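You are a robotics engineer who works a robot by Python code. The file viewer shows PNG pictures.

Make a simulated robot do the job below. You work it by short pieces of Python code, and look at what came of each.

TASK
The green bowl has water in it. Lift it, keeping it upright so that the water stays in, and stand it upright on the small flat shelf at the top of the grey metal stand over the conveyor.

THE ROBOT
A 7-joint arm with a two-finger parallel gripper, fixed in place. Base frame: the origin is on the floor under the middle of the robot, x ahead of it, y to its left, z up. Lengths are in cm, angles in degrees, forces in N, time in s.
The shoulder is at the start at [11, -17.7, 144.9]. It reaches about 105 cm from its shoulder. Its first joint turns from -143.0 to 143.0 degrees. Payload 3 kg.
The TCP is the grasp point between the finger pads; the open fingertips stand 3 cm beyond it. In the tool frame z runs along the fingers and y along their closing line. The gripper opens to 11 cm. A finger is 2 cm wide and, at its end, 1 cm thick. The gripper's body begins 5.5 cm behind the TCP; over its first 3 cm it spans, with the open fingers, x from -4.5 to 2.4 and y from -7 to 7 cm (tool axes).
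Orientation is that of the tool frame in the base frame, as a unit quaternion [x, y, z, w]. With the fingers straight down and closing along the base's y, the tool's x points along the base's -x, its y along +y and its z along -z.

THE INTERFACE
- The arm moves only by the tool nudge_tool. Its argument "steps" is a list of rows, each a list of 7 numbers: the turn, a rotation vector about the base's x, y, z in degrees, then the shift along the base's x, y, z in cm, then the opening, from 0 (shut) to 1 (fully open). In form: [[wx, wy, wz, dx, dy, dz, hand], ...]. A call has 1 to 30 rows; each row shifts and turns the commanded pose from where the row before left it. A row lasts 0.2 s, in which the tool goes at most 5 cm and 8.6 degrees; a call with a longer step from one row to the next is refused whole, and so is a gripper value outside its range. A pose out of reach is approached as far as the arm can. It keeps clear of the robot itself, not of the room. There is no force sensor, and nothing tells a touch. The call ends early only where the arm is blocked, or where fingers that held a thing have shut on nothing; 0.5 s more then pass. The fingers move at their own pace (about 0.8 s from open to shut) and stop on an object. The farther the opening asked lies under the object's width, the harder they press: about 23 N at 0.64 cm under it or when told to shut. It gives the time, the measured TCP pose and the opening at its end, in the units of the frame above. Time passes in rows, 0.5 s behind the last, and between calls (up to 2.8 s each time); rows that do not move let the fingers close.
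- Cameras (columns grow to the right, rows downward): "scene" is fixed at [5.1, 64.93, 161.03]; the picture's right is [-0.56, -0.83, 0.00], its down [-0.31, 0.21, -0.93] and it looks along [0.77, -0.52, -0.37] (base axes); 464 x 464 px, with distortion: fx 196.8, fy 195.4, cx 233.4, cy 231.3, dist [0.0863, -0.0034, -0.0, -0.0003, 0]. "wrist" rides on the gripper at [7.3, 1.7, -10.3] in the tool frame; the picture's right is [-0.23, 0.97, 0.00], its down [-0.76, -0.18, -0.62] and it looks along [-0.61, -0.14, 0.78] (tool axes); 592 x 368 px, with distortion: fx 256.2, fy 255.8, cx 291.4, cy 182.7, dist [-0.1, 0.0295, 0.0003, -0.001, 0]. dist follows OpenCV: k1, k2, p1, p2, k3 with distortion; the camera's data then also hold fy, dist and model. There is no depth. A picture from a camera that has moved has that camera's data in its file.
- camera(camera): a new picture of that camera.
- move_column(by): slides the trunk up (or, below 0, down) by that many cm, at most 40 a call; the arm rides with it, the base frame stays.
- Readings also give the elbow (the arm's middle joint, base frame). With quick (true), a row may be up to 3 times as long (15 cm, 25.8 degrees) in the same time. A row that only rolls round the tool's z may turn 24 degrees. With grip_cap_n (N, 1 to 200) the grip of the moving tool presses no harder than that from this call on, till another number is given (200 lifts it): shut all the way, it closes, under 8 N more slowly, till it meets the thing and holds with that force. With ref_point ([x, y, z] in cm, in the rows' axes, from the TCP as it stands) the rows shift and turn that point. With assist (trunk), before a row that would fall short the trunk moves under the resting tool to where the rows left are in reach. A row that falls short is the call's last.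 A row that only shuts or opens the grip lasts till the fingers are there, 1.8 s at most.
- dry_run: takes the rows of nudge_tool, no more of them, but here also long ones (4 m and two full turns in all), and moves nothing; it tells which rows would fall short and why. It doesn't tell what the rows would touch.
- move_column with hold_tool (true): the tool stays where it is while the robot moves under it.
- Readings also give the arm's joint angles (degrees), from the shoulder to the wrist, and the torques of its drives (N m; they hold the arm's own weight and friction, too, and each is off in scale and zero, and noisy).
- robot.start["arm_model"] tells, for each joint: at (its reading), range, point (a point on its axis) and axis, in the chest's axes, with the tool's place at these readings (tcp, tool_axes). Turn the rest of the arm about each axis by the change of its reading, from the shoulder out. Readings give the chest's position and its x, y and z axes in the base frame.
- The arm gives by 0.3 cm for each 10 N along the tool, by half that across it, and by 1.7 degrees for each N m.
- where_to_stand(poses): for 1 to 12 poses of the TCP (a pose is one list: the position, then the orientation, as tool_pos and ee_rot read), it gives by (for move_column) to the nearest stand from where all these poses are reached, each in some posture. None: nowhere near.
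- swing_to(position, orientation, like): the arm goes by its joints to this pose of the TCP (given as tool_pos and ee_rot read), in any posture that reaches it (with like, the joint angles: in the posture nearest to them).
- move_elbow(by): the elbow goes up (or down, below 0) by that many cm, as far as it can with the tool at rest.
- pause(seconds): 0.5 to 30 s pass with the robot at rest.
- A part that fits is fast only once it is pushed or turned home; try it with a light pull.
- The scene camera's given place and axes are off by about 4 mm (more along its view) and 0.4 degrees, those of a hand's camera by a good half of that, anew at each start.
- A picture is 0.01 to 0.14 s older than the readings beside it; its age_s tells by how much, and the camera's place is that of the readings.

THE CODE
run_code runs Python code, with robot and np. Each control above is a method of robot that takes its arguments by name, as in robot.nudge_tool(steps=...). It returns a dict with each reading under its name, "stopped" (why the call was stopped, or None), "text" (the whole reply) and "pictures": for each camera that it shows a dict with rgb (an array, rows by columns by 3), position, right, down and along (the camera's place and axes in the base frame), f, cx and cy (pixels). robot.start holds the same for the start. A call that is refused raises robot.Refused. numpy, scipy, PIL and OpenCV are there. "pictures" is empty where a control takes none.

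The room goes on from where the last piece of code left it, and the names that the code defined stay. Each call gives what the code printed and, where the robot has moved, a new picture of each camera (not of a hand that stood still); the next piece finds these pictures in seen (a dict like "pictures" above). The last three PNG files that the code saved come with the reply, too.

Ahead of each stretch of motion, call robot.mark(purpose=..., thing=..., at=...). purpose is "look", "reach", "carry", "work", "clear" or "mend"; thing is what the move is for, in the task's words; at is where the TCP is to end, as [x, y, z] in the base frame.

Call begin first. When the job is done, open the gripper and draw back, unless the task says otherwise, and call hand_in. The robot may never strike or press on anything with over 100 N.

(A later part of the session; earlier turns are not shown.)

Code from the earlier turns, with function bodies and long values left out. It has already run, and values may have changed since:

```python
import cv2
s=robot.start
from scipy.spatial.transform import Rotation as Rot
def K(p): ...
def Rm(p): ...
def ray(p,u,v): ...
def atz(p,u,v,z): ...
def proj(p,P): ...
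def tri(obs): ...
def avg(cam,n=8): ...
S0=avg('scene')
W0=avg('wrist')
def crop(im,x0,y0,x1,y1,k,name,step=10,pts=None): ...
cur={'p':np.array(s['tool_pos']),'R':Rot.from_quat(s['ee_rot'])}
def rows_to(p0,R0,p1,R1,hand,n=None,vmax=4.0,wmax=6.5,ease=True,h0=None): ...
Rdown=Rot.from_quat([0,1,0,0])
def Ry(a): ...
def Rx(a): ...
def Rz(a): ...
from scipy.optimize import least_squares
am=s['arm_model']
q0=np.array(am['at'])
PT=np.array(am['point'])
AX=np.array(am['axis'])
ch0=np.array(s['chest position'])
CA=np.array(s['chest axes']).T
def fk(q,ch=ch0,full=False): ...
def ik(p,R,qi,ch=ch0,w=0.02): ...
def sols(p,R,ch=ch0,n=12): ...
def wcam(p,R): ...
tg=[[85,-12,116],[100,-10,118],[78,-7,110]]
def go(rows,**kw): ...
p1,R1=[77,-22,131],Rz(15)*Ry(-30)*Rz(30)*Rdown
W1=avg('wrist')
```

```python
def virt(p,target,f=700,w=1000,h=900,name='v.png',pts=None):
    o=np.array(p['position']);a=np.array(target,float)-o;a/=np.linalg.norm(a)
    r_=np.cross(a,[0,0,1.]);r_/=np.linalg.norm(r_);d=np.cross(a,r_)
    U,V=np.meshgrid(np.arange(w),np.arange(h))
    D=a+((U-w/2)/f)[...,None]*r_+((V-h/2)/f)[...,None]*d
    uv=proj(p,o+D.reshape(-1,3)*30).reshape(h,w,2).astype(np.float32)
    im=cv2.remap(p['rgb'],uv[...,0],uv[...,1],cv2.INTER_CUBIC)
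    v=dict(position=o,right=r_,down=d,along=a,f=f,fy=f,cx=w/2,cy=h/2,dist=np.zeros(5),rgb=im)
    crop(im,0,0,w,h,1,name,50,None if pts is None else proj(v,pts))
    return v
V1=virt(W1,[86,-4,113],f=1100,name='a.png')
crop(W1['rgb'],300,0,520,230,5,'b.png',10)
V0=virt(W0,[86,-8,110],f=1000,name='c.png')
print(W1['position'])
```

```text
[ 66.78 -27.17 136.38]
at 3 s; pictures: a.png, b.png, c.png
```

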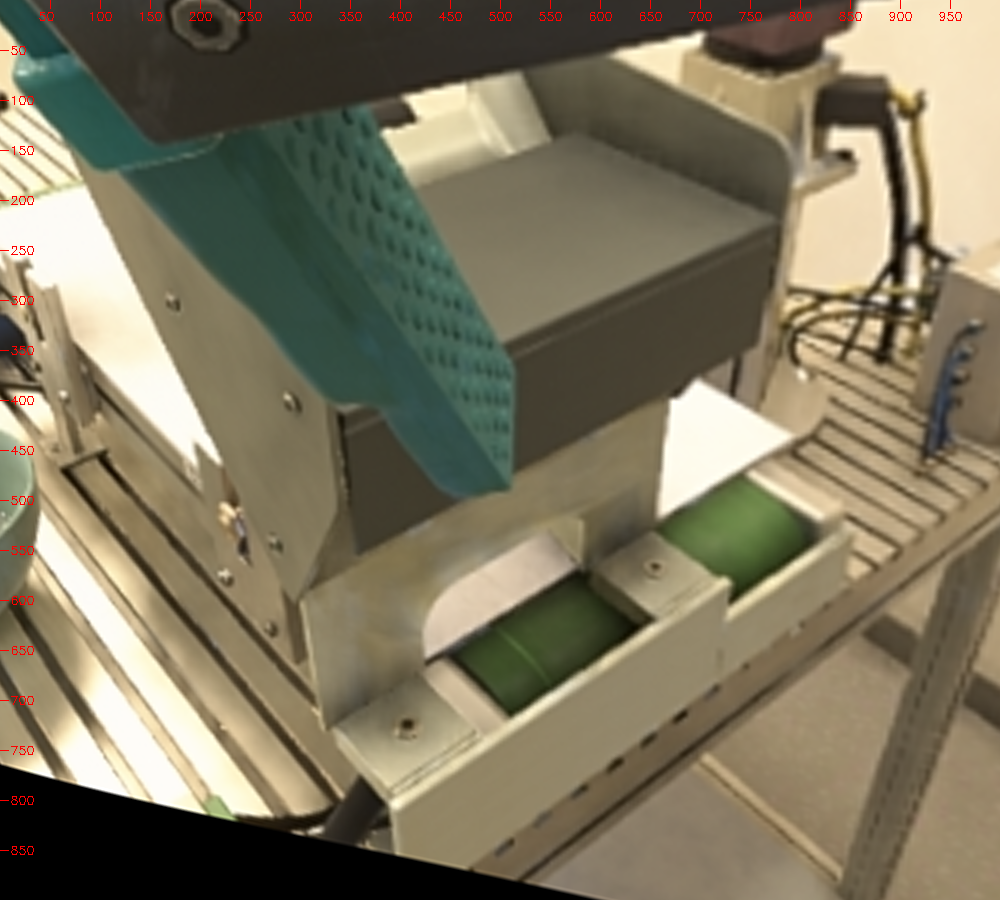

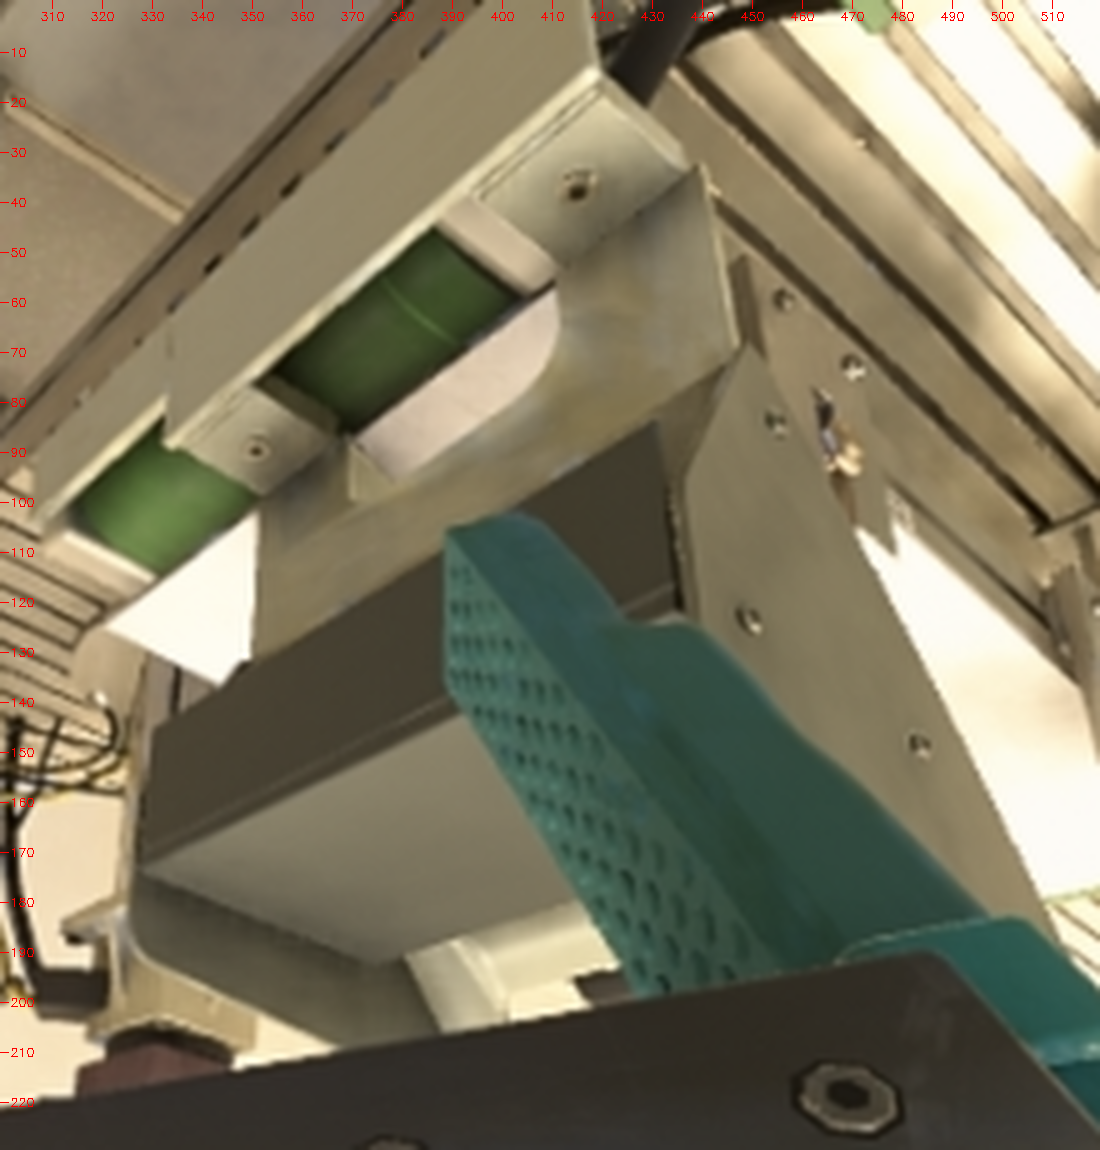

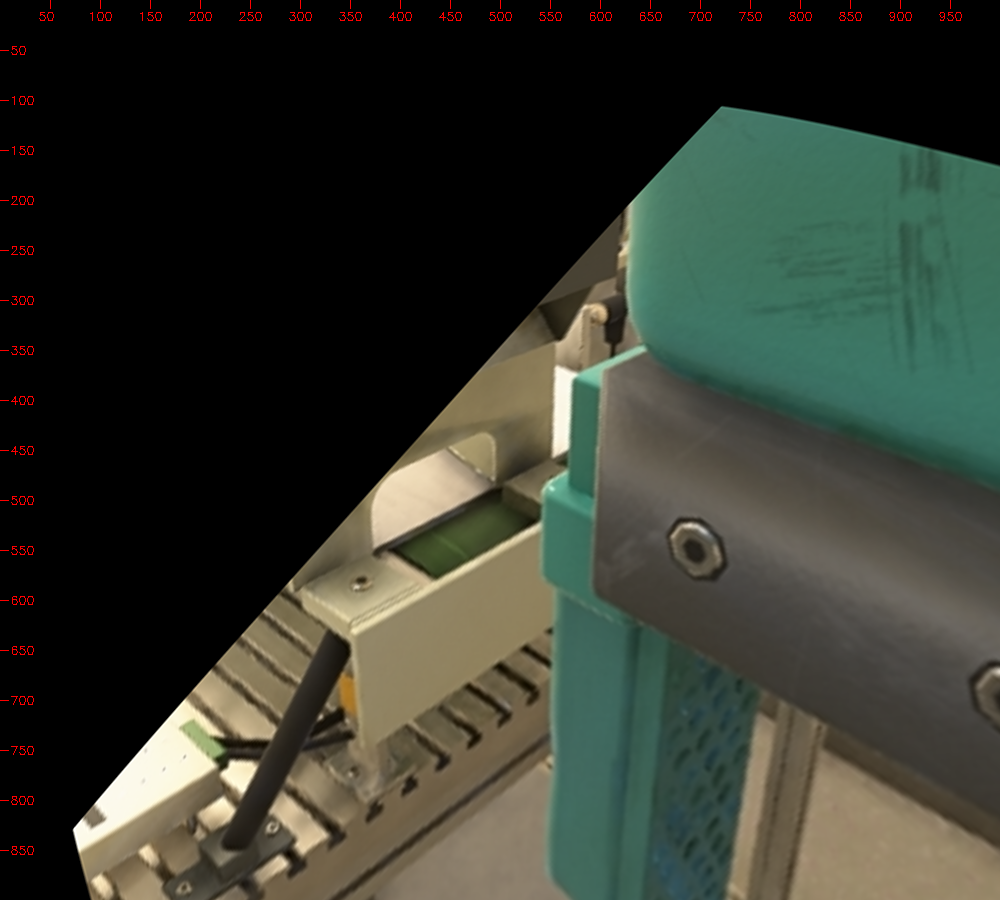

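```python
print('bolt',tri([(W1,415.3,37.3),(W0,561,138.5)]))
print('bracket corner',tri([(W1,419,13.5),(W0,547,125)]))
X,e=tri([(W1,330,145.5),(W0,568.3,283.5)]);print('lip far bottom',X,e)
print('near plate bottom',tri([(W1,449,69),(S0,264,249)]))
print('near plate top corner',tri([(W1,438,124),(S0,271,233)]))
print('far plate top corner',tri([(W1,327,190),(S0,250.5,221.3)]))
for z in (119,120,121,122):
    print(z,[atz(W1,*uv,z).round(1).tolist() for uv in [(328,173.5),(375,192.3),(391,142.5),(434,119),(416,180.5)]])
crop(W1['rgb'],510,10,592,130,8,'a.png',10)
VS=virt(S0,[86,-4,113],f=2600,name='b.png')
```

```text
bolt (array([ 79.73955126,  -6.0097322 , 105.03324619]), [array([ 2. , -0.2]), array([-2.2,  1.4])])
bracket corner (array([ 77.62715236,  -8.09580387, 104.63062186]), [array([ 1.9, -0.2]), array([-1.9,  1.3])])
lip far bottom [ 93.8831499   -7.96487092 116.04939057] [array([ 1.7, -0.2]), array([-2. ,  1.2])]
near plate bottom (array([ 77.11645393,  -4.3536875 , 111.21552856]), [array([ 1.5, -3.5]), array([-0.5, -0.5])])
near plate top corner (array([ 76.83810973,  -8.26949081, 120.53268262]), [array([ 3.6, -8.8]), array([-0.9, -1.2])])
far plate top corner (array([ 93.84432686,  -7.88401279, 122.58919636]), [array([ 1.5, -4.4]), array([-0.3, -1. ])])
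119 [[97.0, -5.9, 119.0], [96.9, 4.4, 119.0], [84.5, -6.1, 119.0], [78.6, -6.4, 119.0], [88.9, 4.8, 119.0]]
120 [[95.3, -7.2, 120.0], [95.2, 2.6, 120.0], [83.5, -7.3, 120.0], [78.0, -7.6, 120.0], [87.6, 2.9, 120.0]]
121 [[93.5, -8.4, 121.0], [93.5, 0.8, 121.0], [82.4, -8.5, 121.0], [77.3, -8.8, 121.0], [86.3, 1.1, 121.0]]
122 [[91.8, -9.6, 122.0], [91.7, -1.0, 122.0], [81.4, -9.7, 122.0], [76.6, -10.0, 122.0], [85.1, -0.8, 122.0]]
at 3 s; pictures: a.png, b.png
```

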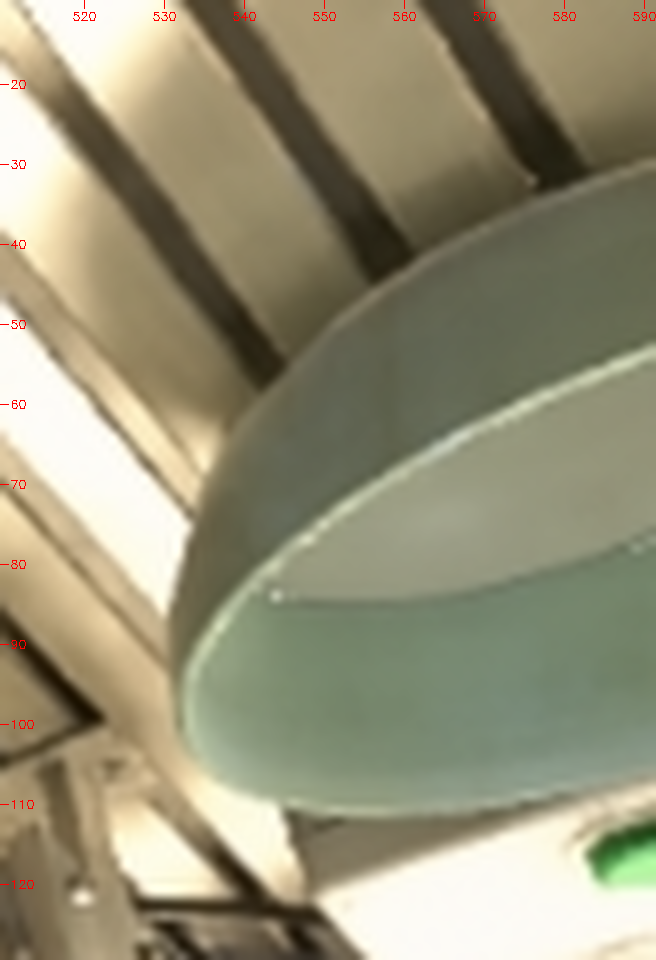

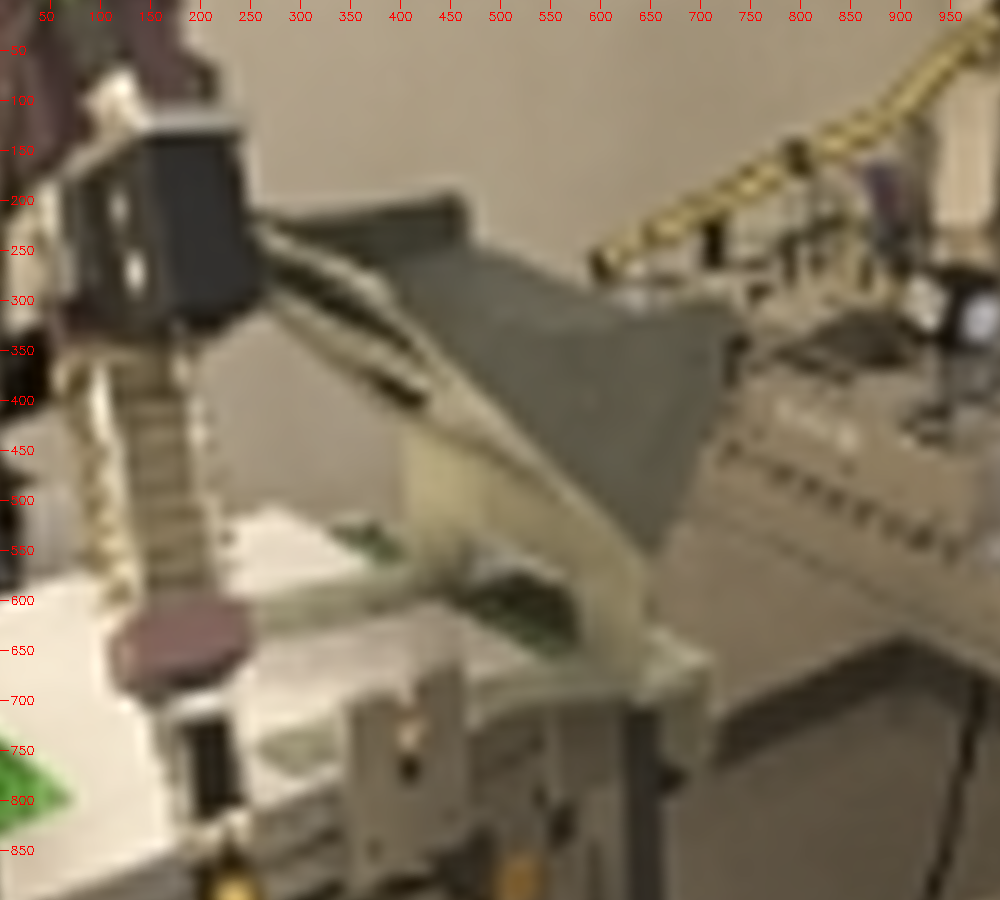

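```python
rimS=[(190+x/16-.5,280+y/16-.5) for x,y in [(200,385),(215,315),(265,250),(340,207),(420,183),(500,180),(590,198),(660,240),(705,300),(716,360),(700,430),(650,490),(570,535),(480,552),(400,550),(320,530),(260,500),(215,445)]]
rimW1=[(510+x/8-.5,10+y/8-.5) for x,y in [(640,357),(550,392),(460,437),(380,484),(300,540),(230,610),(192,670),(185,715),(215,770),(290,800),(400,812),(520,803),(640,780)]]
def fitrim(obs,x0=[69.5,29.7,96,7.5]):
    def f(x):
        return np.array([np.linalg.norm(atz(p,u,v,x[2])[:2]-x[:2])-x[3] for p,L in obs for u,v in L])
    r=least_squares(f,x0);return r.x,r.fun.std()
print(fitrim([(S0,rimS),(W1,rimW1)]))
# table height from a shared feature
print('connector',tri([(W1,475.5,5),(W0,581,58)]))
print('post foot bolt',[atz(W0,526,32,z).round(1) for z in (88,89,90)],[atz(W0,516.5,67,z).round(1) for z in (88,89,90)])
p2,R2=[75,-6,132],Rz(18)*Ry(-30)*Rz(28)*Rdown
rows=rows_to(cur['p'],cur['R'],p2,R2,1)
print(robot.dry_run(steps=rows)['text'],ik(np.array(p2,float),R2,q0)[0].round())
sh=[[77.5,-8,120.5],[94,-8,120.5],[94,1.7,120.5],[77.5,1.7,120.5],[77.5,9,123.5],[94,9,123.5]]
print(proj(wcam(p2,R2),sh).round().tolist())
for p2,R2 in [([76,-4,133],Rz(15)*Ry(-32)*Rz(30)*Rdown),([77,-6,134],Rz(15)*Ry(-30)*Rz(30)*Rdown),([77,-4,134],Rz(15)*Ry(-33)*Rz(30)*Rdown)]:
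    print(robot.dry_run(steps=rows_to(cur['p'],cur['R'],p2,R2,1))['text'],ik(np.array(p2,float),R2,q0)[0].round())
    print(proj(wcam(p2,R2),sh).round().tolist())
```

```text
(array([69.53784957, 29.85073951, 96.93301113,  7.67780174]), np.float64(0.3572959340075244))
connector (array([75.64852933,  5.0108742 , 92.27528984]), [array([ 2.6, -0.3]), array([-3.1,  2.3])])
post foot bolt [array([71.2, -0.5, 88. ]), array([70.9, -1.3, 89. ]), array([70.6, -2.1, 90. ])] [array([76.5, -0.4, 88. ]), array([76. , -1.2, 89. ]), array([75.6, -2. , 90. ])]
every row is in reach [ 50.  37. -36.  13.  17. -38.  -9.]
[[272.0, 33.0], [213.0, 129.0], [280.0, 155.0], [368.0, 91.0], [420.0, 149.0], [320.0, 190.0]]
every row is in reach [ 45.  36. -34.  13.  12. -39.  -9.]
[[260.0, -6.0], [208.0, 108.0], [278.0, 137.0], [366.0, 62.0], [423.0, 126.0], [320.0, 174.0]]
every row is in reach [ 43.  37. -31.  12.  16. -39. -11.]
[[293.0, -4.0], [227.0, 110.0], [294.0, 139.0], [388.0, 63.0], [442.0, 125.0], [334.0, 175.0]]
every row is in reach [ 43.  36. -33.  13.  12. -39. -10.]
[[269.0, -31.0], [213.0, 94.0], [283.0, 125.0], [376.0, 43.0], [433.0, 111.0], [325.0, 163.0]]
at 3 s; pictures: scene, wrist
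```

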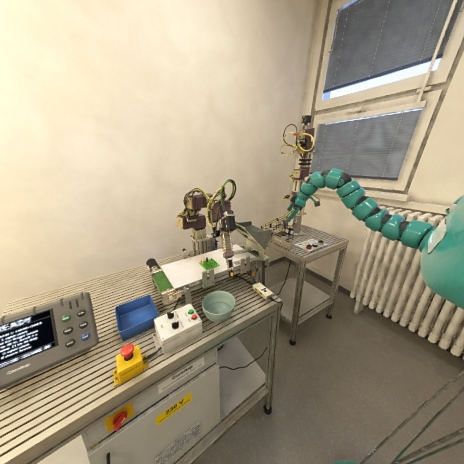

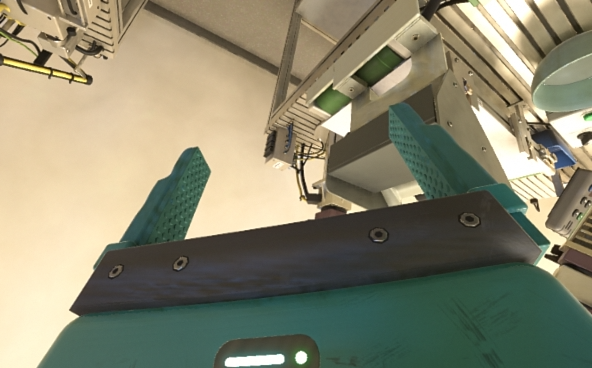

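```python
p2,R2=[75,-6,132],Rz(18)*Ry(-30)*Rz(28)*Rdown
robot.mark(purpose='reach',thing='green bowl',at=[64.5,25.5,96])
r=go(rows_to(cur['p'],cur['R'],p2,R2,1))
W2=avg('wrist');crop(W2['rgb'],190,0,470,240,4,'a.png',10)
V2=virt(W2,[86,0,118],f=800,name='b.png')
```

```text
t: 5.5
tool_pos: [74.84, -5.9, 132.18]
ee_rot: [-0.378, 0.889, -0.023, 0.258]
grip_width: 11.01
joint angles: [47.0, 33.4, -36.2, 12.8, 5.1, -38.2, -15.0]
joint torques: [-0.09, 10.77, 2.73, 4.44, -0.22, 0.45, 0.05]
elbow: [48.63, -19.57, 139.98]
joints allow a turn about the tool's z of: [190.0, -150.0]
trunk travel left (down, up): [-75.6, 13.4]
chest position: [0.27, -0.19, 136.37]
chest axes: [[1.0, 0.0001, -0.0021], [-0.0001, 1.0, 0.0014], [0.0021, -0.0014, 1.0]]
cmd [ 75.  -6. 132.] err [-0.16  0.1   0.18] [-0.06 -0.04  0.05]
std 2.8778592729367496
at 6 s; pictures: scene, wrist, a.png, b.png
```

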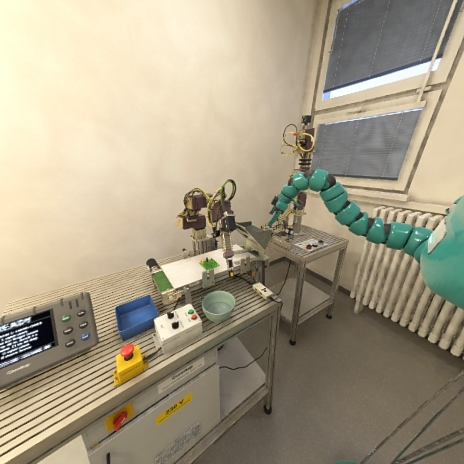

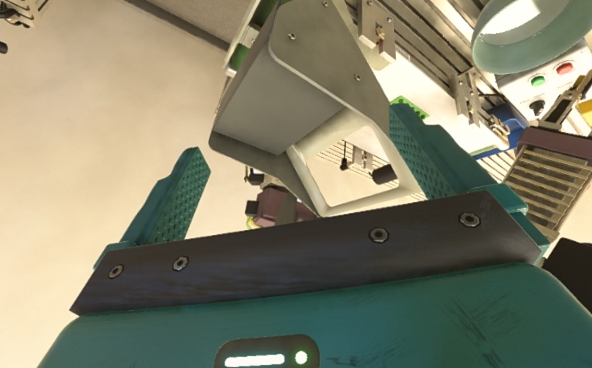

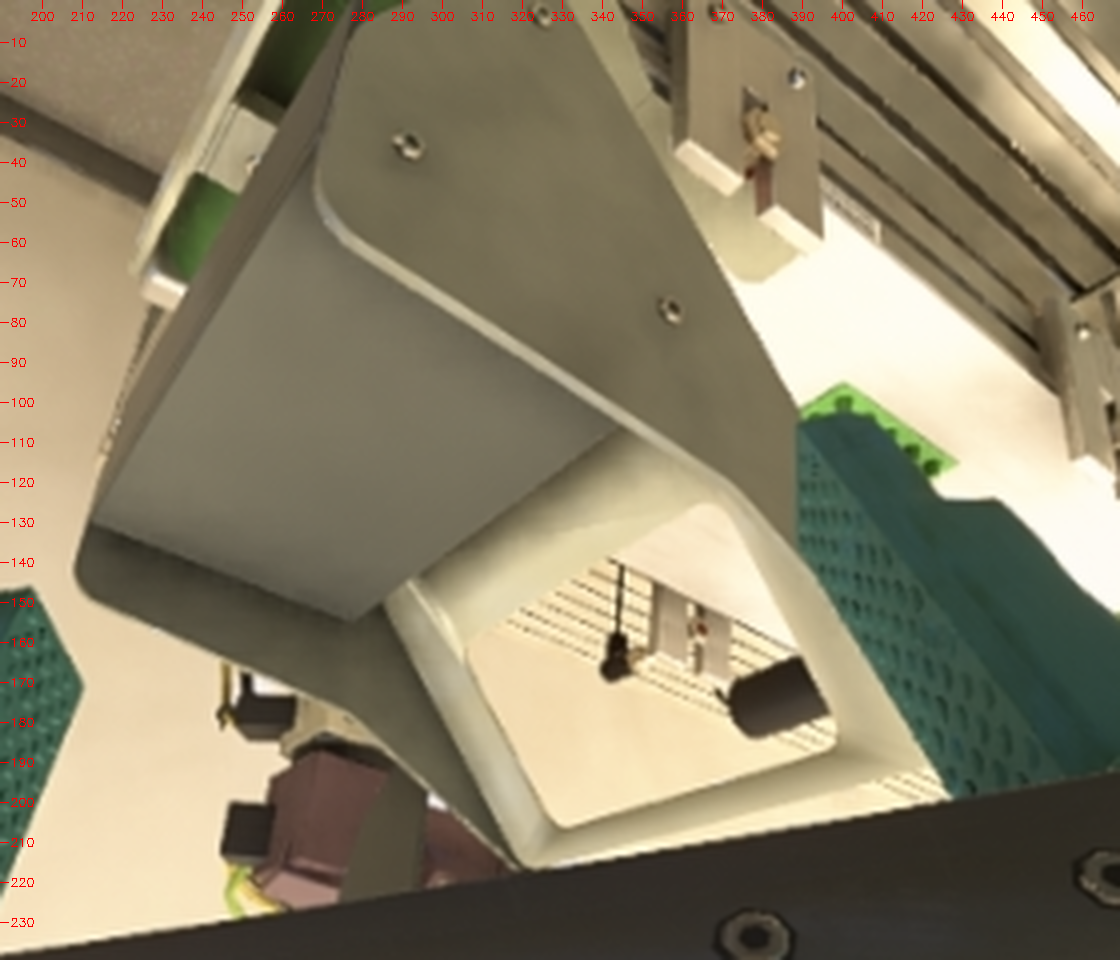

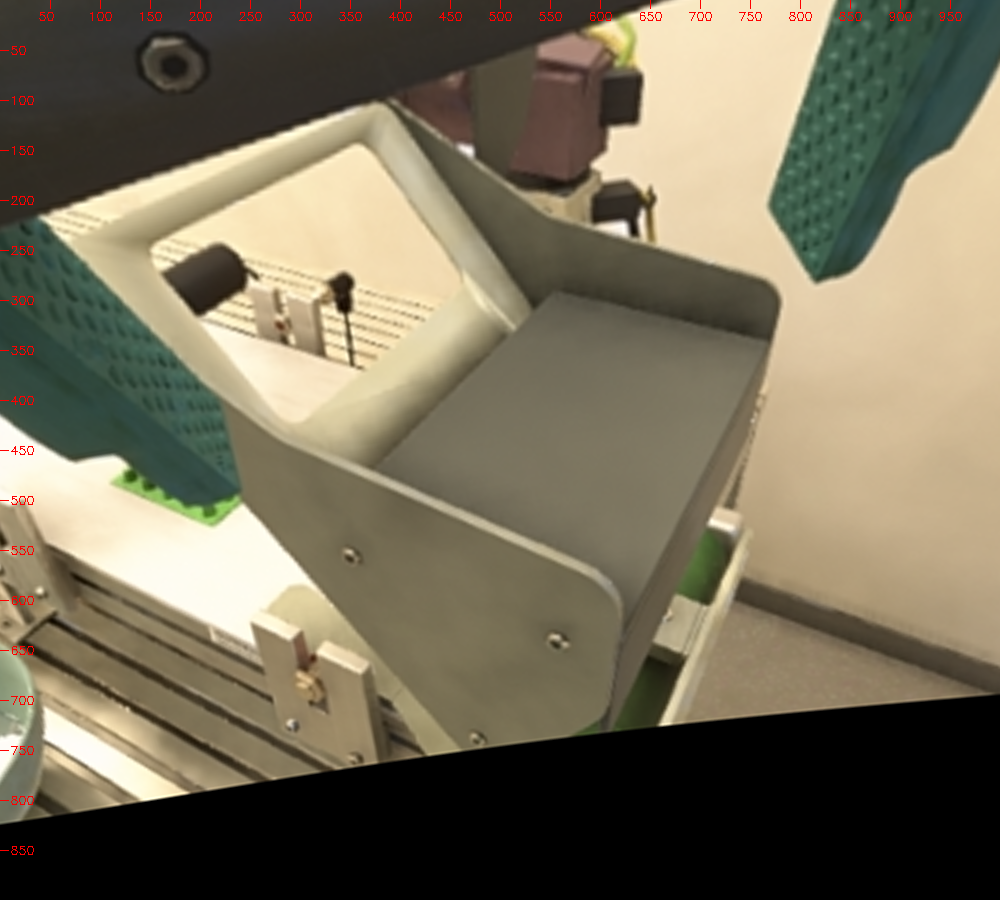

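```python
crop(W2['rgb'],460,0,592,130,7,'a.png',10)
tracks={
'A':[(W1,328,173.5),(W2,212,130.5)],
'B':[(W1,375,192.3),(W2,277.7,154.5)],
'C':[(W1,449.3,123.2),(W2,291.5,36)],
'D':[(W1,483.5,148.7),(W2,357,77)],
'E':[(W1,455,84),(W2,325,3)],
'F':[(W0,561,138.5),(W1,415.3,37.3)],
'G':[(W1,419,13.5),(W0,547,125),(S0,268.5,257.3)],
'H':[(W1,330,145.5),(W0,568.3,283.5)],
'I':[(W1,470,73),(W2,388.5,19),(S0,242,270.2)],
'J':[(W1,350.5,89.5),(W2,253,40)],
'K':[(W1,475.5,5),(W0,581,58)],
}
for k,t in tracks.items():print(k,*tri(t))
def adj(p,x):
    c=dict(p);M=Rm(p);c['position']=np.array(p['position'])+M@x[:3]
    M=M@Rot.from_rotvec(x[3:6],degrees=True).as_matrix()
    c['right'],c['down'],c['along']=M.T;return c
def A_(p,x): return adj(p,x[6:12] if p['f']<200 else x[:6])
def ba(tracks):
    ks=list(tracks);X0=np.concatenate([tri(tracks[k])[0] for k in ks])
    def f(x):
        res=[x[:3]/.25,x[3:6]/.25,x[6:9]/.45,x[9:12]/.4]
        for i,k in enumerate(ks):
            for p,u,v in tracks[k]:res.append((proj(A_(p,x),x[12+3*i:15+3*i])[0]-[u,v])/.7)
        return np.concatenate(res)
    r=least_squares(f,np.r_[np.zeros(12),X0],loss='soft_l1')
    print(r.x[:12].round(2),r.fun[12:].std())
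    for i,k in enumerate(ks):print(k,r.x[12+3*i:15+3*i].round(2),[(proj(A_(p,r.x),r.x[12+3*i:15+3*i])[0]-[u,v]).round(1).tolist() for p,u,v in tracks[k]])
    return r.x[:12]
cal=ba(tracks)
M=Rot.from_quat(r['ee_rot']).as_matrix()
tips=np.array(r['tool_pos'])+np.array([[1,-5.5,3],[-1,-5.5,3],[1,5.5,3],[-1,5.5,3]])@M.T
print(proj(W2,tips).round(1).tolist(),proj(A_(W2,cal),tips).round(1).tolist())
```

```text
A [ 94.31616028  -7.86158563 120.63753625] [array([-0.2,  0.5]), array([ 0.2, -0.6])]
B [ 94.21292795   1.5949451  120.55678205] [array([ 0. , -0.1]), array([-0. ,  0.1])]
C [ 77.18483467  -6.37372539 120.24204406] [array([ 0.1, -0.2]), array([-0.1,  0.2])]
D [ 77.22773028   0.34692122 120.14543195] [array([ 0.2, -0.2]), array([-0.2,  0.3])]
E [ 77.18244919  -3.79894432 113.55246256] [array([ 0.5, -0.5]), array([-0.4,  0.8])]
F [ 79.73955126  -6.0097322  105.03324619] [array([-2.2,  1.4]), array([ 2. , -0.2])]
G [ 77.30595669  -8.35772806 104.70362131] [array([ 2.9, -3.2]), array([-2.7, -0.4]), array([-0.7, -0.7])]
H [ 93.8831499   -7.96487092 116.04939057] [array([ 1.7, -0.2]), array([-2. ,  1.2])]
I [ 79.95171956   8.71926885 100.65255167] [array([ 1.5, -2. ]), array([-0.2, -1.4]), array([-0.7, -0.6])]
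J [ 91.98589708  -6.49046095 105.38414874] [array([ 0.4, -0.8]), array([-0.4,  0.9])]
K [75.64852933  5.0108742  92.27528984] [array([ 2.6, -0.3]), array([-3.1,  2.3])]
[ 0.11  0.42  0.1  -0.23  0.44  0.05 -0.19 -0.15  0.03  0.29 -0.37  0.  ] 0.4146165931361724
A [ 94.33  -7.32 121.09] [[-0.2, 0.6], [0.2, -0.5]]
B [ 94.1    2.08 121.07] [[0.0, -0.1], [-0.0, 0.1]]
C [ 77.2   -5.97 120.7 ] [[-0.0, 0.1], [0.0, -0.1]]
D [ 77.17   0.69 120.67] [[0.0, -0.1], [-0.0, 0.0]]
E [ 77.19  -3.37 114.02] [[0.2, -0.4], [-0.2, 0.3]]
F [ 79.82  -5.83 105.71] [[0.0, -0.0], [-0.0, -0.0]]
G [ 77.76  -7.88 105.23] [[-0.2, 0.0], [0.1, -0.2], [-0.1, -0.2]]
H [ 94.02  -7.6  116.56] [[0.1, -0.0], [-0.1, 0.1]]
I [ 80.1    9.38 101.25] [[0.4, -0.4], [-0.4, 0.3], [-0.2, 0.0]]
J [ 92.05  -5.88 105.77] [[0.3, -0.8], [-0.3, 0.7]]
K [75.67  5.02 93.29] [[0.9, 0.1], [-0.2, 0.3]]
[[199.1, 144.0], [212.6, 170.3], [386.7, 104.1], [387.1, 136.0]] [[194.5, 135.7], [208.2, 162.7], [383.0, 94.9], [383.7, 127.6]]
at 6 s; pictures: a.png
```

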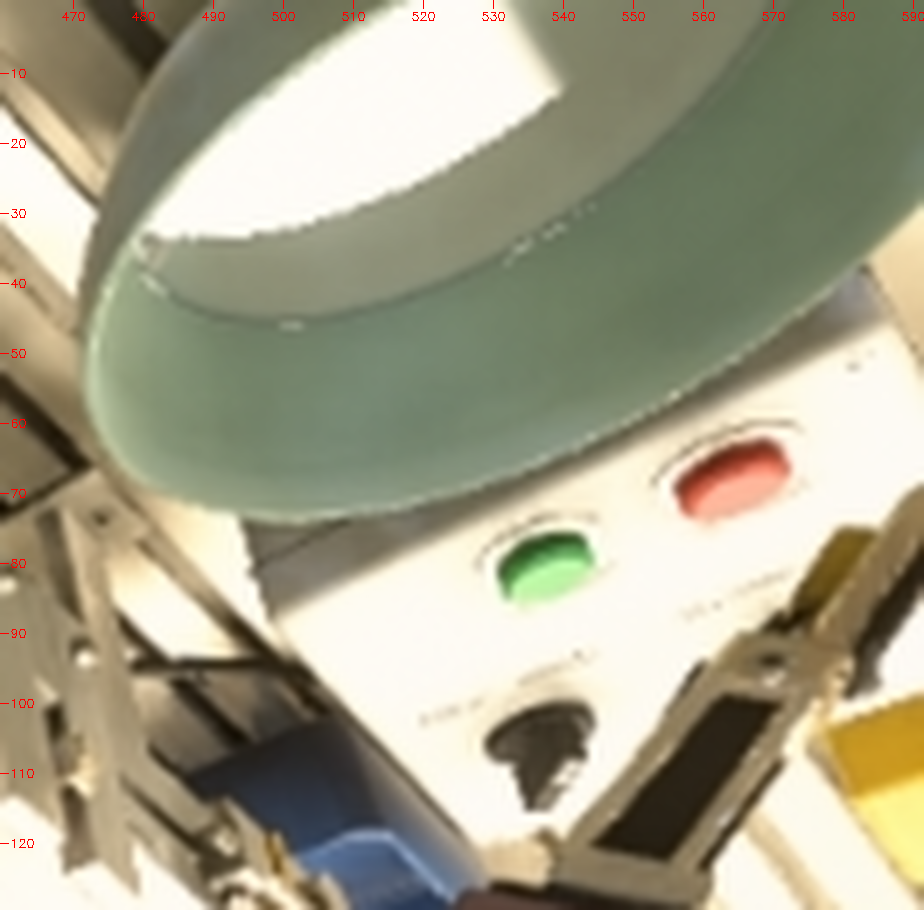

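```python
print('window',tri([(S0,230,262.7),(W2,557.5,110)]))
print('disc',tri([(S0,228.5,254),(W2,562,140)]))
print('yellow',tri([(S0,231,274),(W2,579,80)]))
print('green btn',tri([(S0,190.5,310.5),(W2,538,82)]),'red',tri([(S0,193.6,316),(W2,565,70)]))
V3=virt(W2,[72,28,112],f=800,name='a.png')
V4=virt(W1,[72,28,115],f=1100,name='b.png')
VS=virt(S0,[72,25,118],f=1150,name='c.png')
```

```text
window (array([ 68.77077838,  23.60638957, 115.76881823]), [array([-0.3, -0.4]), array([ 1.2, -1.9])])
disc (array([ 69.39890463,  23.76768146, 119.6971354 ]), [array([0., 0.]), array([-0.1,  0.2])])
yellow (array([ 66.3677358 ,  24.92575838, 111.92450992]), [array([-0.8, -0.8]), array([ 3.3, -4.5])])
green btn (array([72.05834206, 42.2559785 , 96.69403078]), [array([-0.6, -0.7]), array([ 1.2, -2.1])]) red (array([68.39370238, 42.38349265, 96.67012485]), [array([-0.6, -0.6]), array([ 1.4, -2.1])])
at 6 s; pictures: a.png, b.png, c.png
```

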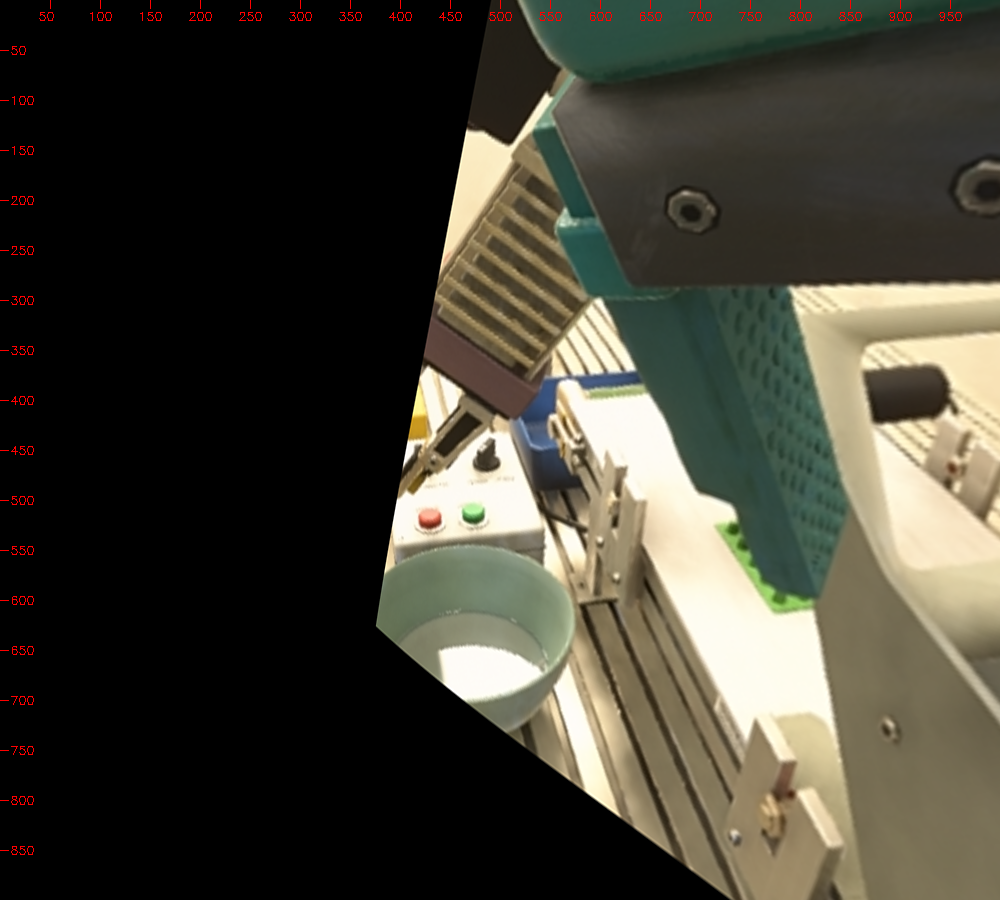

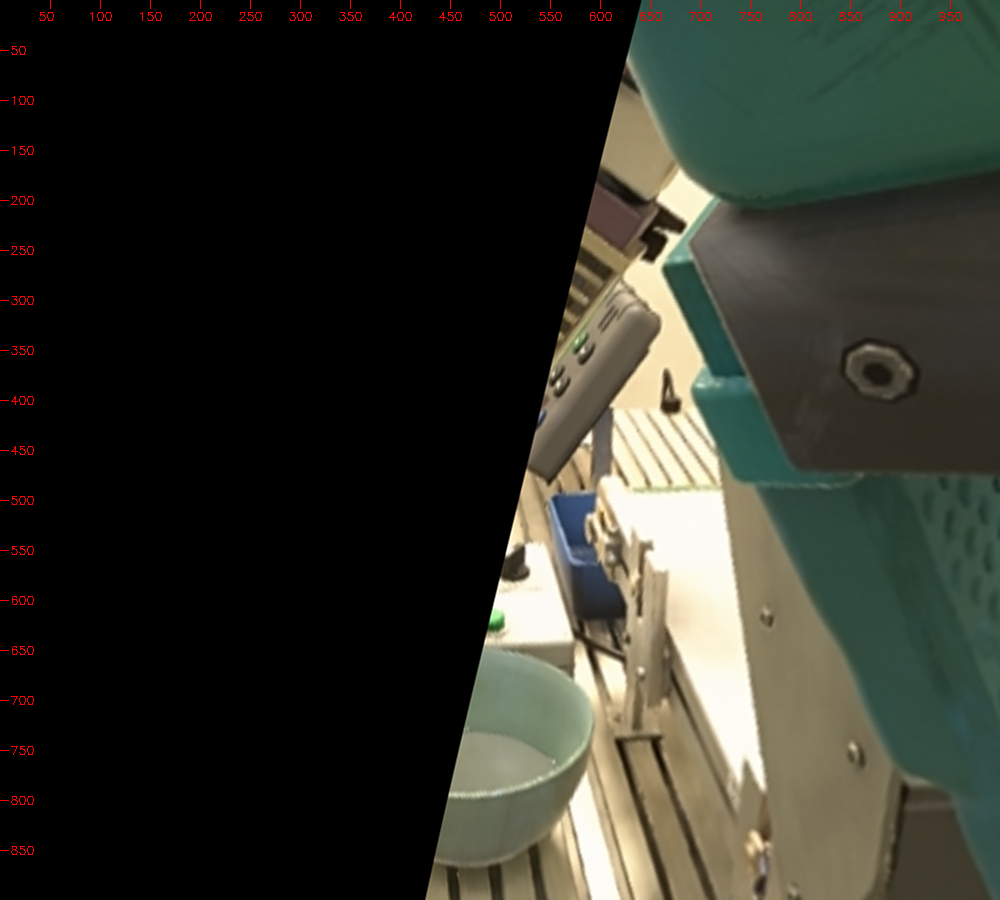

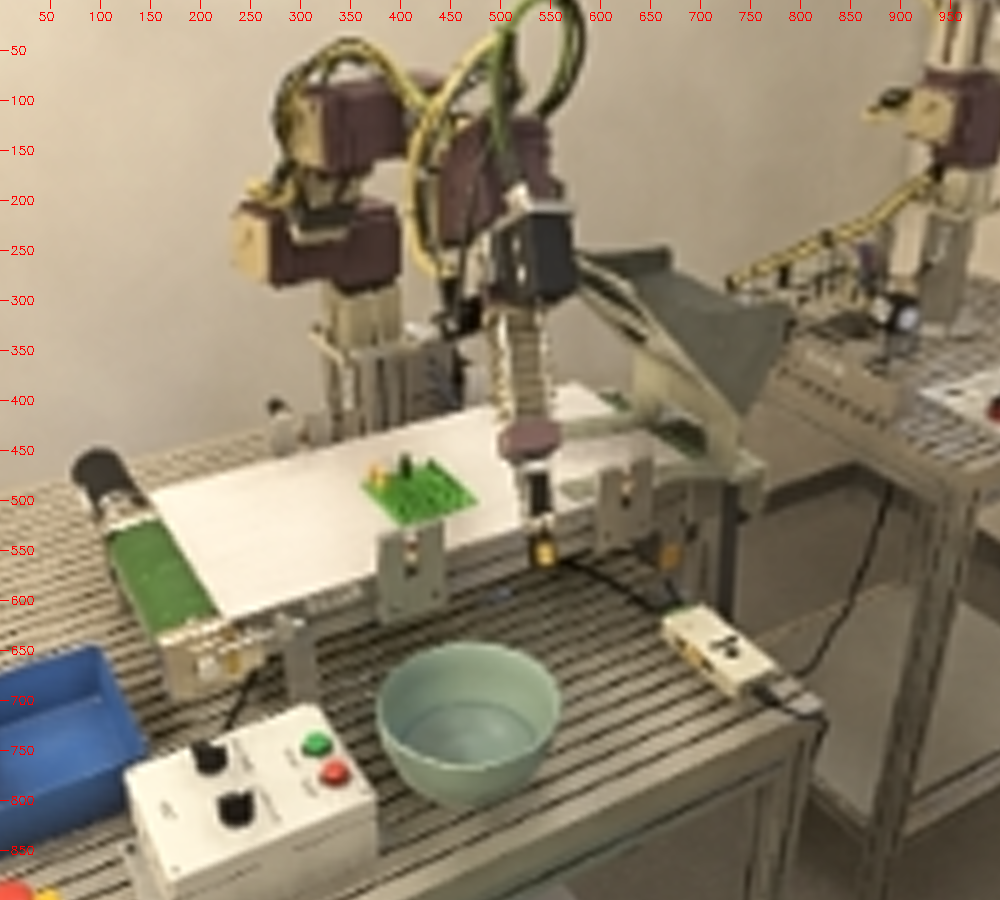

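```python
S2=avg('scene',4)
q2=np.array(r['joint angles']);print(fk(q2)[0],r['tool_pos'])
def ring(p,R,z,rad,n=24):
    a=np.linspace(0,2*np.pi,n,endpoint=False)
    return np.array(p)+np.c_[rad*np.cos(a),rad*np.sin(a),np.full(n,z)]@R.as_matrix().T
def boxp(p,R):
    return np.array(p)+np.array([[x,y,z] for x in(-4.5,2.4) for y in(-7,7) for z in(-5.5,-8.5)]+[[7.3,1.7,-10.3],[0,5.5,3],[0,-5.5,3]]+[[0,0,-z] for z in (0,5,10,15,20,25)])@R.as_matrix().T
crop(S0['rgb'],295,165,385,250,11,'a.png',10,proj(S0,np.r_[boxp(s['tool_pos'],Rdown),ring(s['tool_pos'],Rdown,-15,5)]))
crop(S2['rgb'],255,155,345,240,11,'b.png',10,proj(S2,np.r_[boxp(cur['p'],cur['R']),ring(cur['p'],cur['R'],-15,5)]))
crop(S2['rgb'],255,140,464,300,5,'c.png',10,proj(S2,fk(q2,full=True)[2]))
rimW2=[(460+x/7-.5,y/7-.5) for x,y in [(380,6),(290,72),(210,145),(140,230),(100,320),(92,385),(120,460),(190,503),(290,518),(400,506),(520,470),(640,413),(760,335),(860,260),(915,208)]]
for c in (np.zeros(12),cal):
    print(fitrim([(A_(S0,c),rimS),(A_(W1,c),rimW1),(A_(W2,c),rimW2)]))
```

```text
std 0.6049738689903743
[ 77.09012632  -6.21943112 128.75924034] [74.84, -5.9, 132.18]
(array([69.58497119, 29.93835906, 96.9671097 ,  7.70348648]), np.float64(0.32687995900566175))
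(array([69.75654062, 30.32964478, 97.70286508,  7.60241074]), np.float64(0.16187283454306642))
at 6 s; pictures: a.png, b.png, c.png
```

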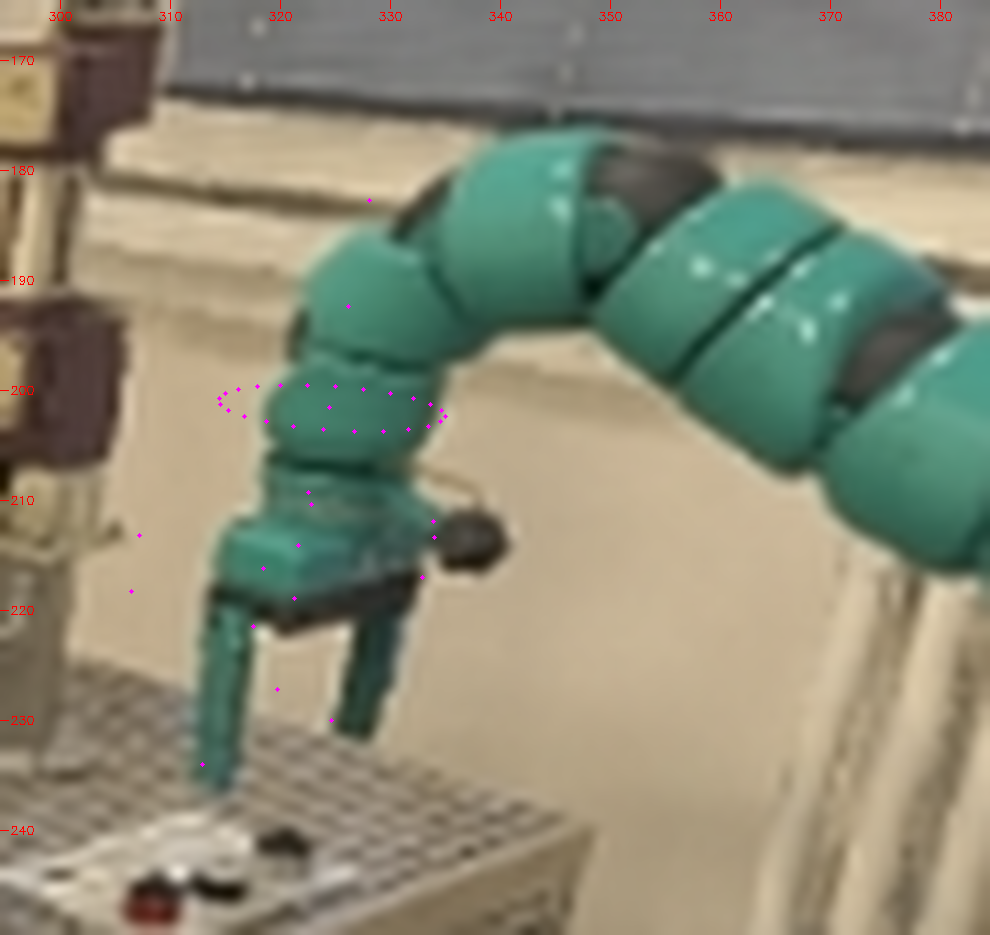

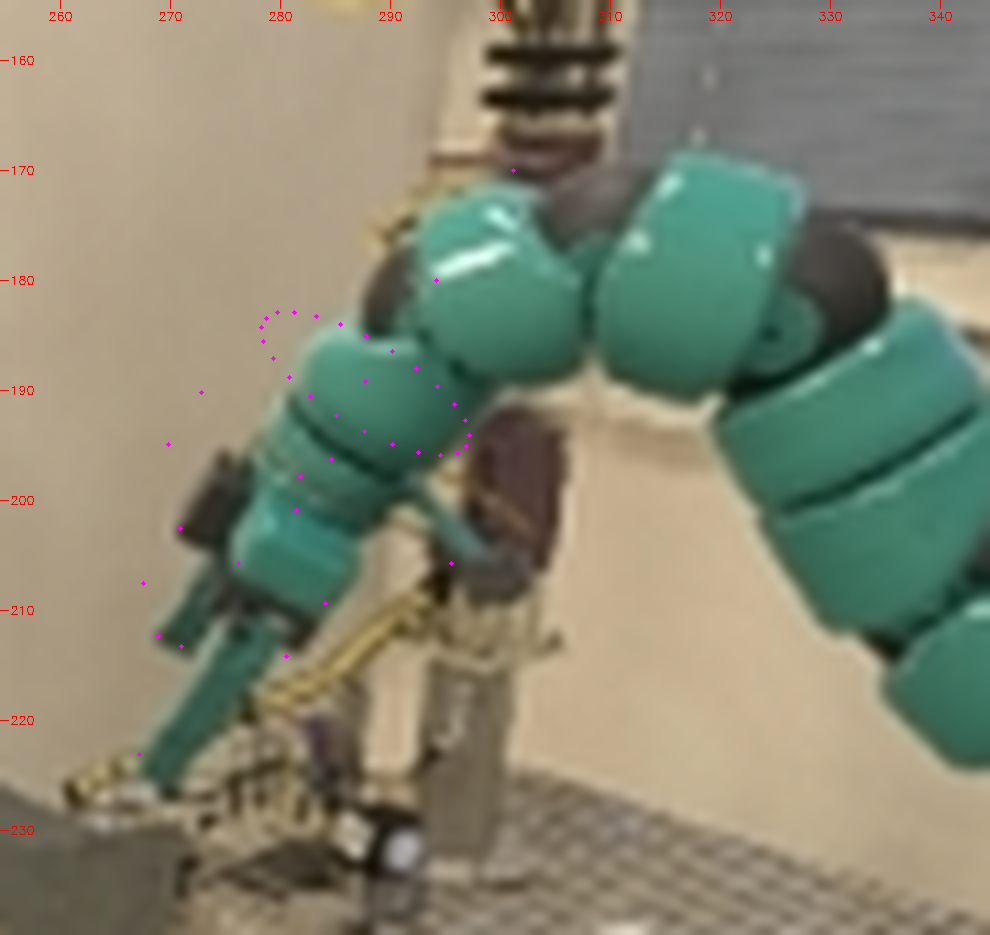

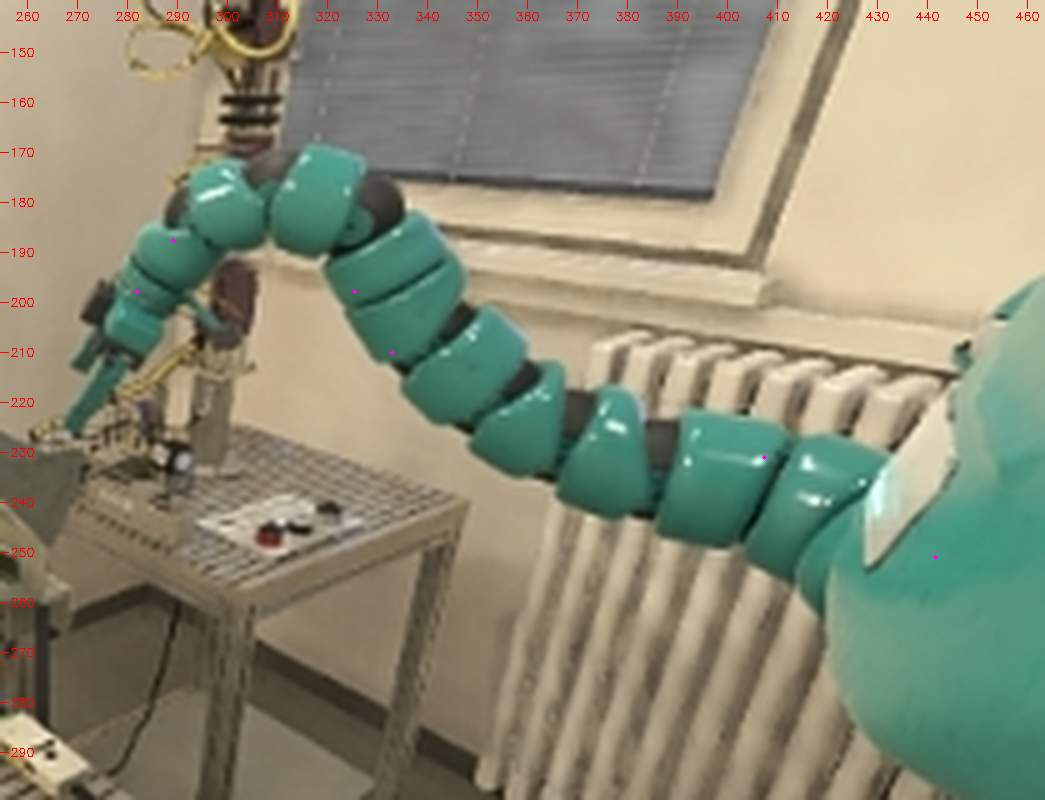

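```python
# axes at zero posture
mult=np.round(np.linalg.norm(AX,axis=1)).astype(int);print(mult)
Z=[];R=np.eye(3)
for i in range(7):
    Z.append(R@AX[i]/np.linalg.norm(AX[i]));R=R@Rot.from_rotvec(AX[i]*np.radians(-q0[i])).as_matrix()
Z=np.array(Z);T0=R@np.array(am['tool_axes']).T;print(Z.round(3),T0.round(3))
dn=Z[0]
def rod(a,t):
    Kx=np.array([[0,-a[2],a[1]],[a[2],0,-a[0]],[-a[1],a[0],0]]);return np.eye(3)+np.sin(t)*Kx+(1-np.cos(t))*Kx@Kx
def chain(q,L):
    # L[i]=(lead-in, pitch)
    R=np.eye(3);p=PT[0].copy();last=[];allp=[]
    for i in range(7):
        Ri=rod(Z[i],np.radians(q[i]))
        for k in range(mult[i]):
            p=p+R@dn*(L[i][0] if k==0 else L[i][1]);allp.append(p);R=R@Ri
        last.append(p)
    p=p+R@dn*13.5
    return p,R@T0,np.array(last),np.array(allp)
def mkL(x):return [(0,0),(x[0],x[1]),(x[2],x[3]),(x[4],x[5]),(x[6],0),(x[7],x[8]),(x[9],0)]
rr=least_squares(lambda x:(chain(q0,mkL(x))[2]-PT).ravel(),np.full(10,6.));print(rr.x.round(2),np.abs(rr.fun).max())
LL=mkL(rr.x)
def fk(q,ch=ch0,full=False):
    p,R,_,al=chain(q,LL);o=(ch+CA@p,Rot.from_matrix(CA@R))
    return o+(ch+al@CA.T,) if full else o
print(fk(q2)[0],r['tool_pos'],fk([61.5, 33.8, -34.0, 11.5, 14.3, -36.3, -27.8])[0])
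for tilt in (18,):
  print('tilt',tilt,(40,44,48,52,56,60,64,68,72,76))
  for z in (140,135,130,125,120,115,110,105,100,95,90):
    line=''
    for r_ in (40,44,48,52,56,60,64,68,72,76):
        R=Ry(-tilt)*Rz(60)*Rdown
        best=None
        for qi in ([50,35,-30,3,10,-30,-60],[0,30,0,3,0,-30,-60],[50,20,-30,13,-30,-30,-60],[30,35,-30,-13,0,-10,-60]):
            q,e=ik(np.array([11+r_,-17.7,z]),R,np.array(qi,float))
            if abs(q[4])<90 and (best is None or e<best[1]):best=(q,e)
            if best is not None and best[1]<.2:break
        line+=('%3d/%3d/%3d/%3d '%tuple(best[0][[1,2,3,5]]) if best is not None and best[1]<.3 else '       -        ')
    print(z,line)
```

```text
[1 3 2 4 1 3 1]
[[ 0.002 -0.002 -1.   ]
 [ 0.    -1.     0.002]
 [-1.     0.    -0.002]
 [-0.    -1.     0.002]
 [ 0.002 -0.002 -1.   ]
 [ 0.    -1.     0.002]
 [ 0.002 -0.002 -1.   ]] [[-1.    -0.     0.002]
 [-0.     1.    -0.002]
 [-0.002 -0.002 -1.   ]]
[8.5  6.51 6.52 6.51 6.48 6.53 6.51 5.92 6.51 6.  ] 0.0036110416284422797
[ 74.57946116  -5.77334829 132.26635185] [74.84, -5.9, 132.18] [ 76.72301398 -21.86481106 131.54022726]
tilt 18 (40, 44, 48, 52, 56, 60, 64, 68, 72, 76)
140        -               -               -               -               -               -               -               -               -               -        
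135        -               -               -               -               -               -               -               -               -               -        
130        -               -               -               -               -               -         36/-31/  9/-38  35/-23/  8/-38  35/-11/  6/-37        -        
125        -               -               -               -               -               -         32/-35/ 10/-38  33/-27/  9/-38  33/-17/  6/-36        -        
120        -               -               -               -               -               -               -         30/-30/  9/-37  32/-21/  7/-34  33/  0/  4/-33 
115        -               -               -               -               -               -               -         25/-29/ 12/-37  30/-23/  7/-33  31/ -7/  5/-31 
110        -               -               -               -               -               -         18/-33/ 17/-38  22/-30/ 12/-36  27/-24/  7/-32  29/-10/  4/-30 
105        -               -         11/-34/ 32/-38  11/-34/ 29/-38  12/-33/ 26/-38  14/-31/ 22/-38  16/-26/ 20/-38  20/-29/ 13/-34  25/-24/  7/-30  28/ -9/  4/-28 
100        -          8/-31/ 35/-38   9/-30/ 32/-38   9/ 29/ 29/-38  11/ 28/ 26/-38  12/ 26/ 23/-37  15/-25/ 19/-36  18/-24/ 14/-33  24/-22/  6/-28  27/ -5/  3/-26 
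95        -          5/-29/ 35/-37   6/ 29/ 32/-37   7/ 28/ 29/-36   9/ 26/ 25/-36  11/ 25/ 22/-35  13/-23/ 18/-34  17/-22/ 13/-31  23/-20/  5/-26  27/  0/  0/-21 
90   2/-28/ 36/-35   3/-28/ 33/-35   4/ 27/ 30/-35   6/ 26/ 27/-34   7/ 24/ 24/-34  10/-23/ 21/-33  32/-35/ -8/-13  16/-20/ 12/-28  23/-16/  3/-23        -
at 6 s; pictures: none, as the robot has not moved
```

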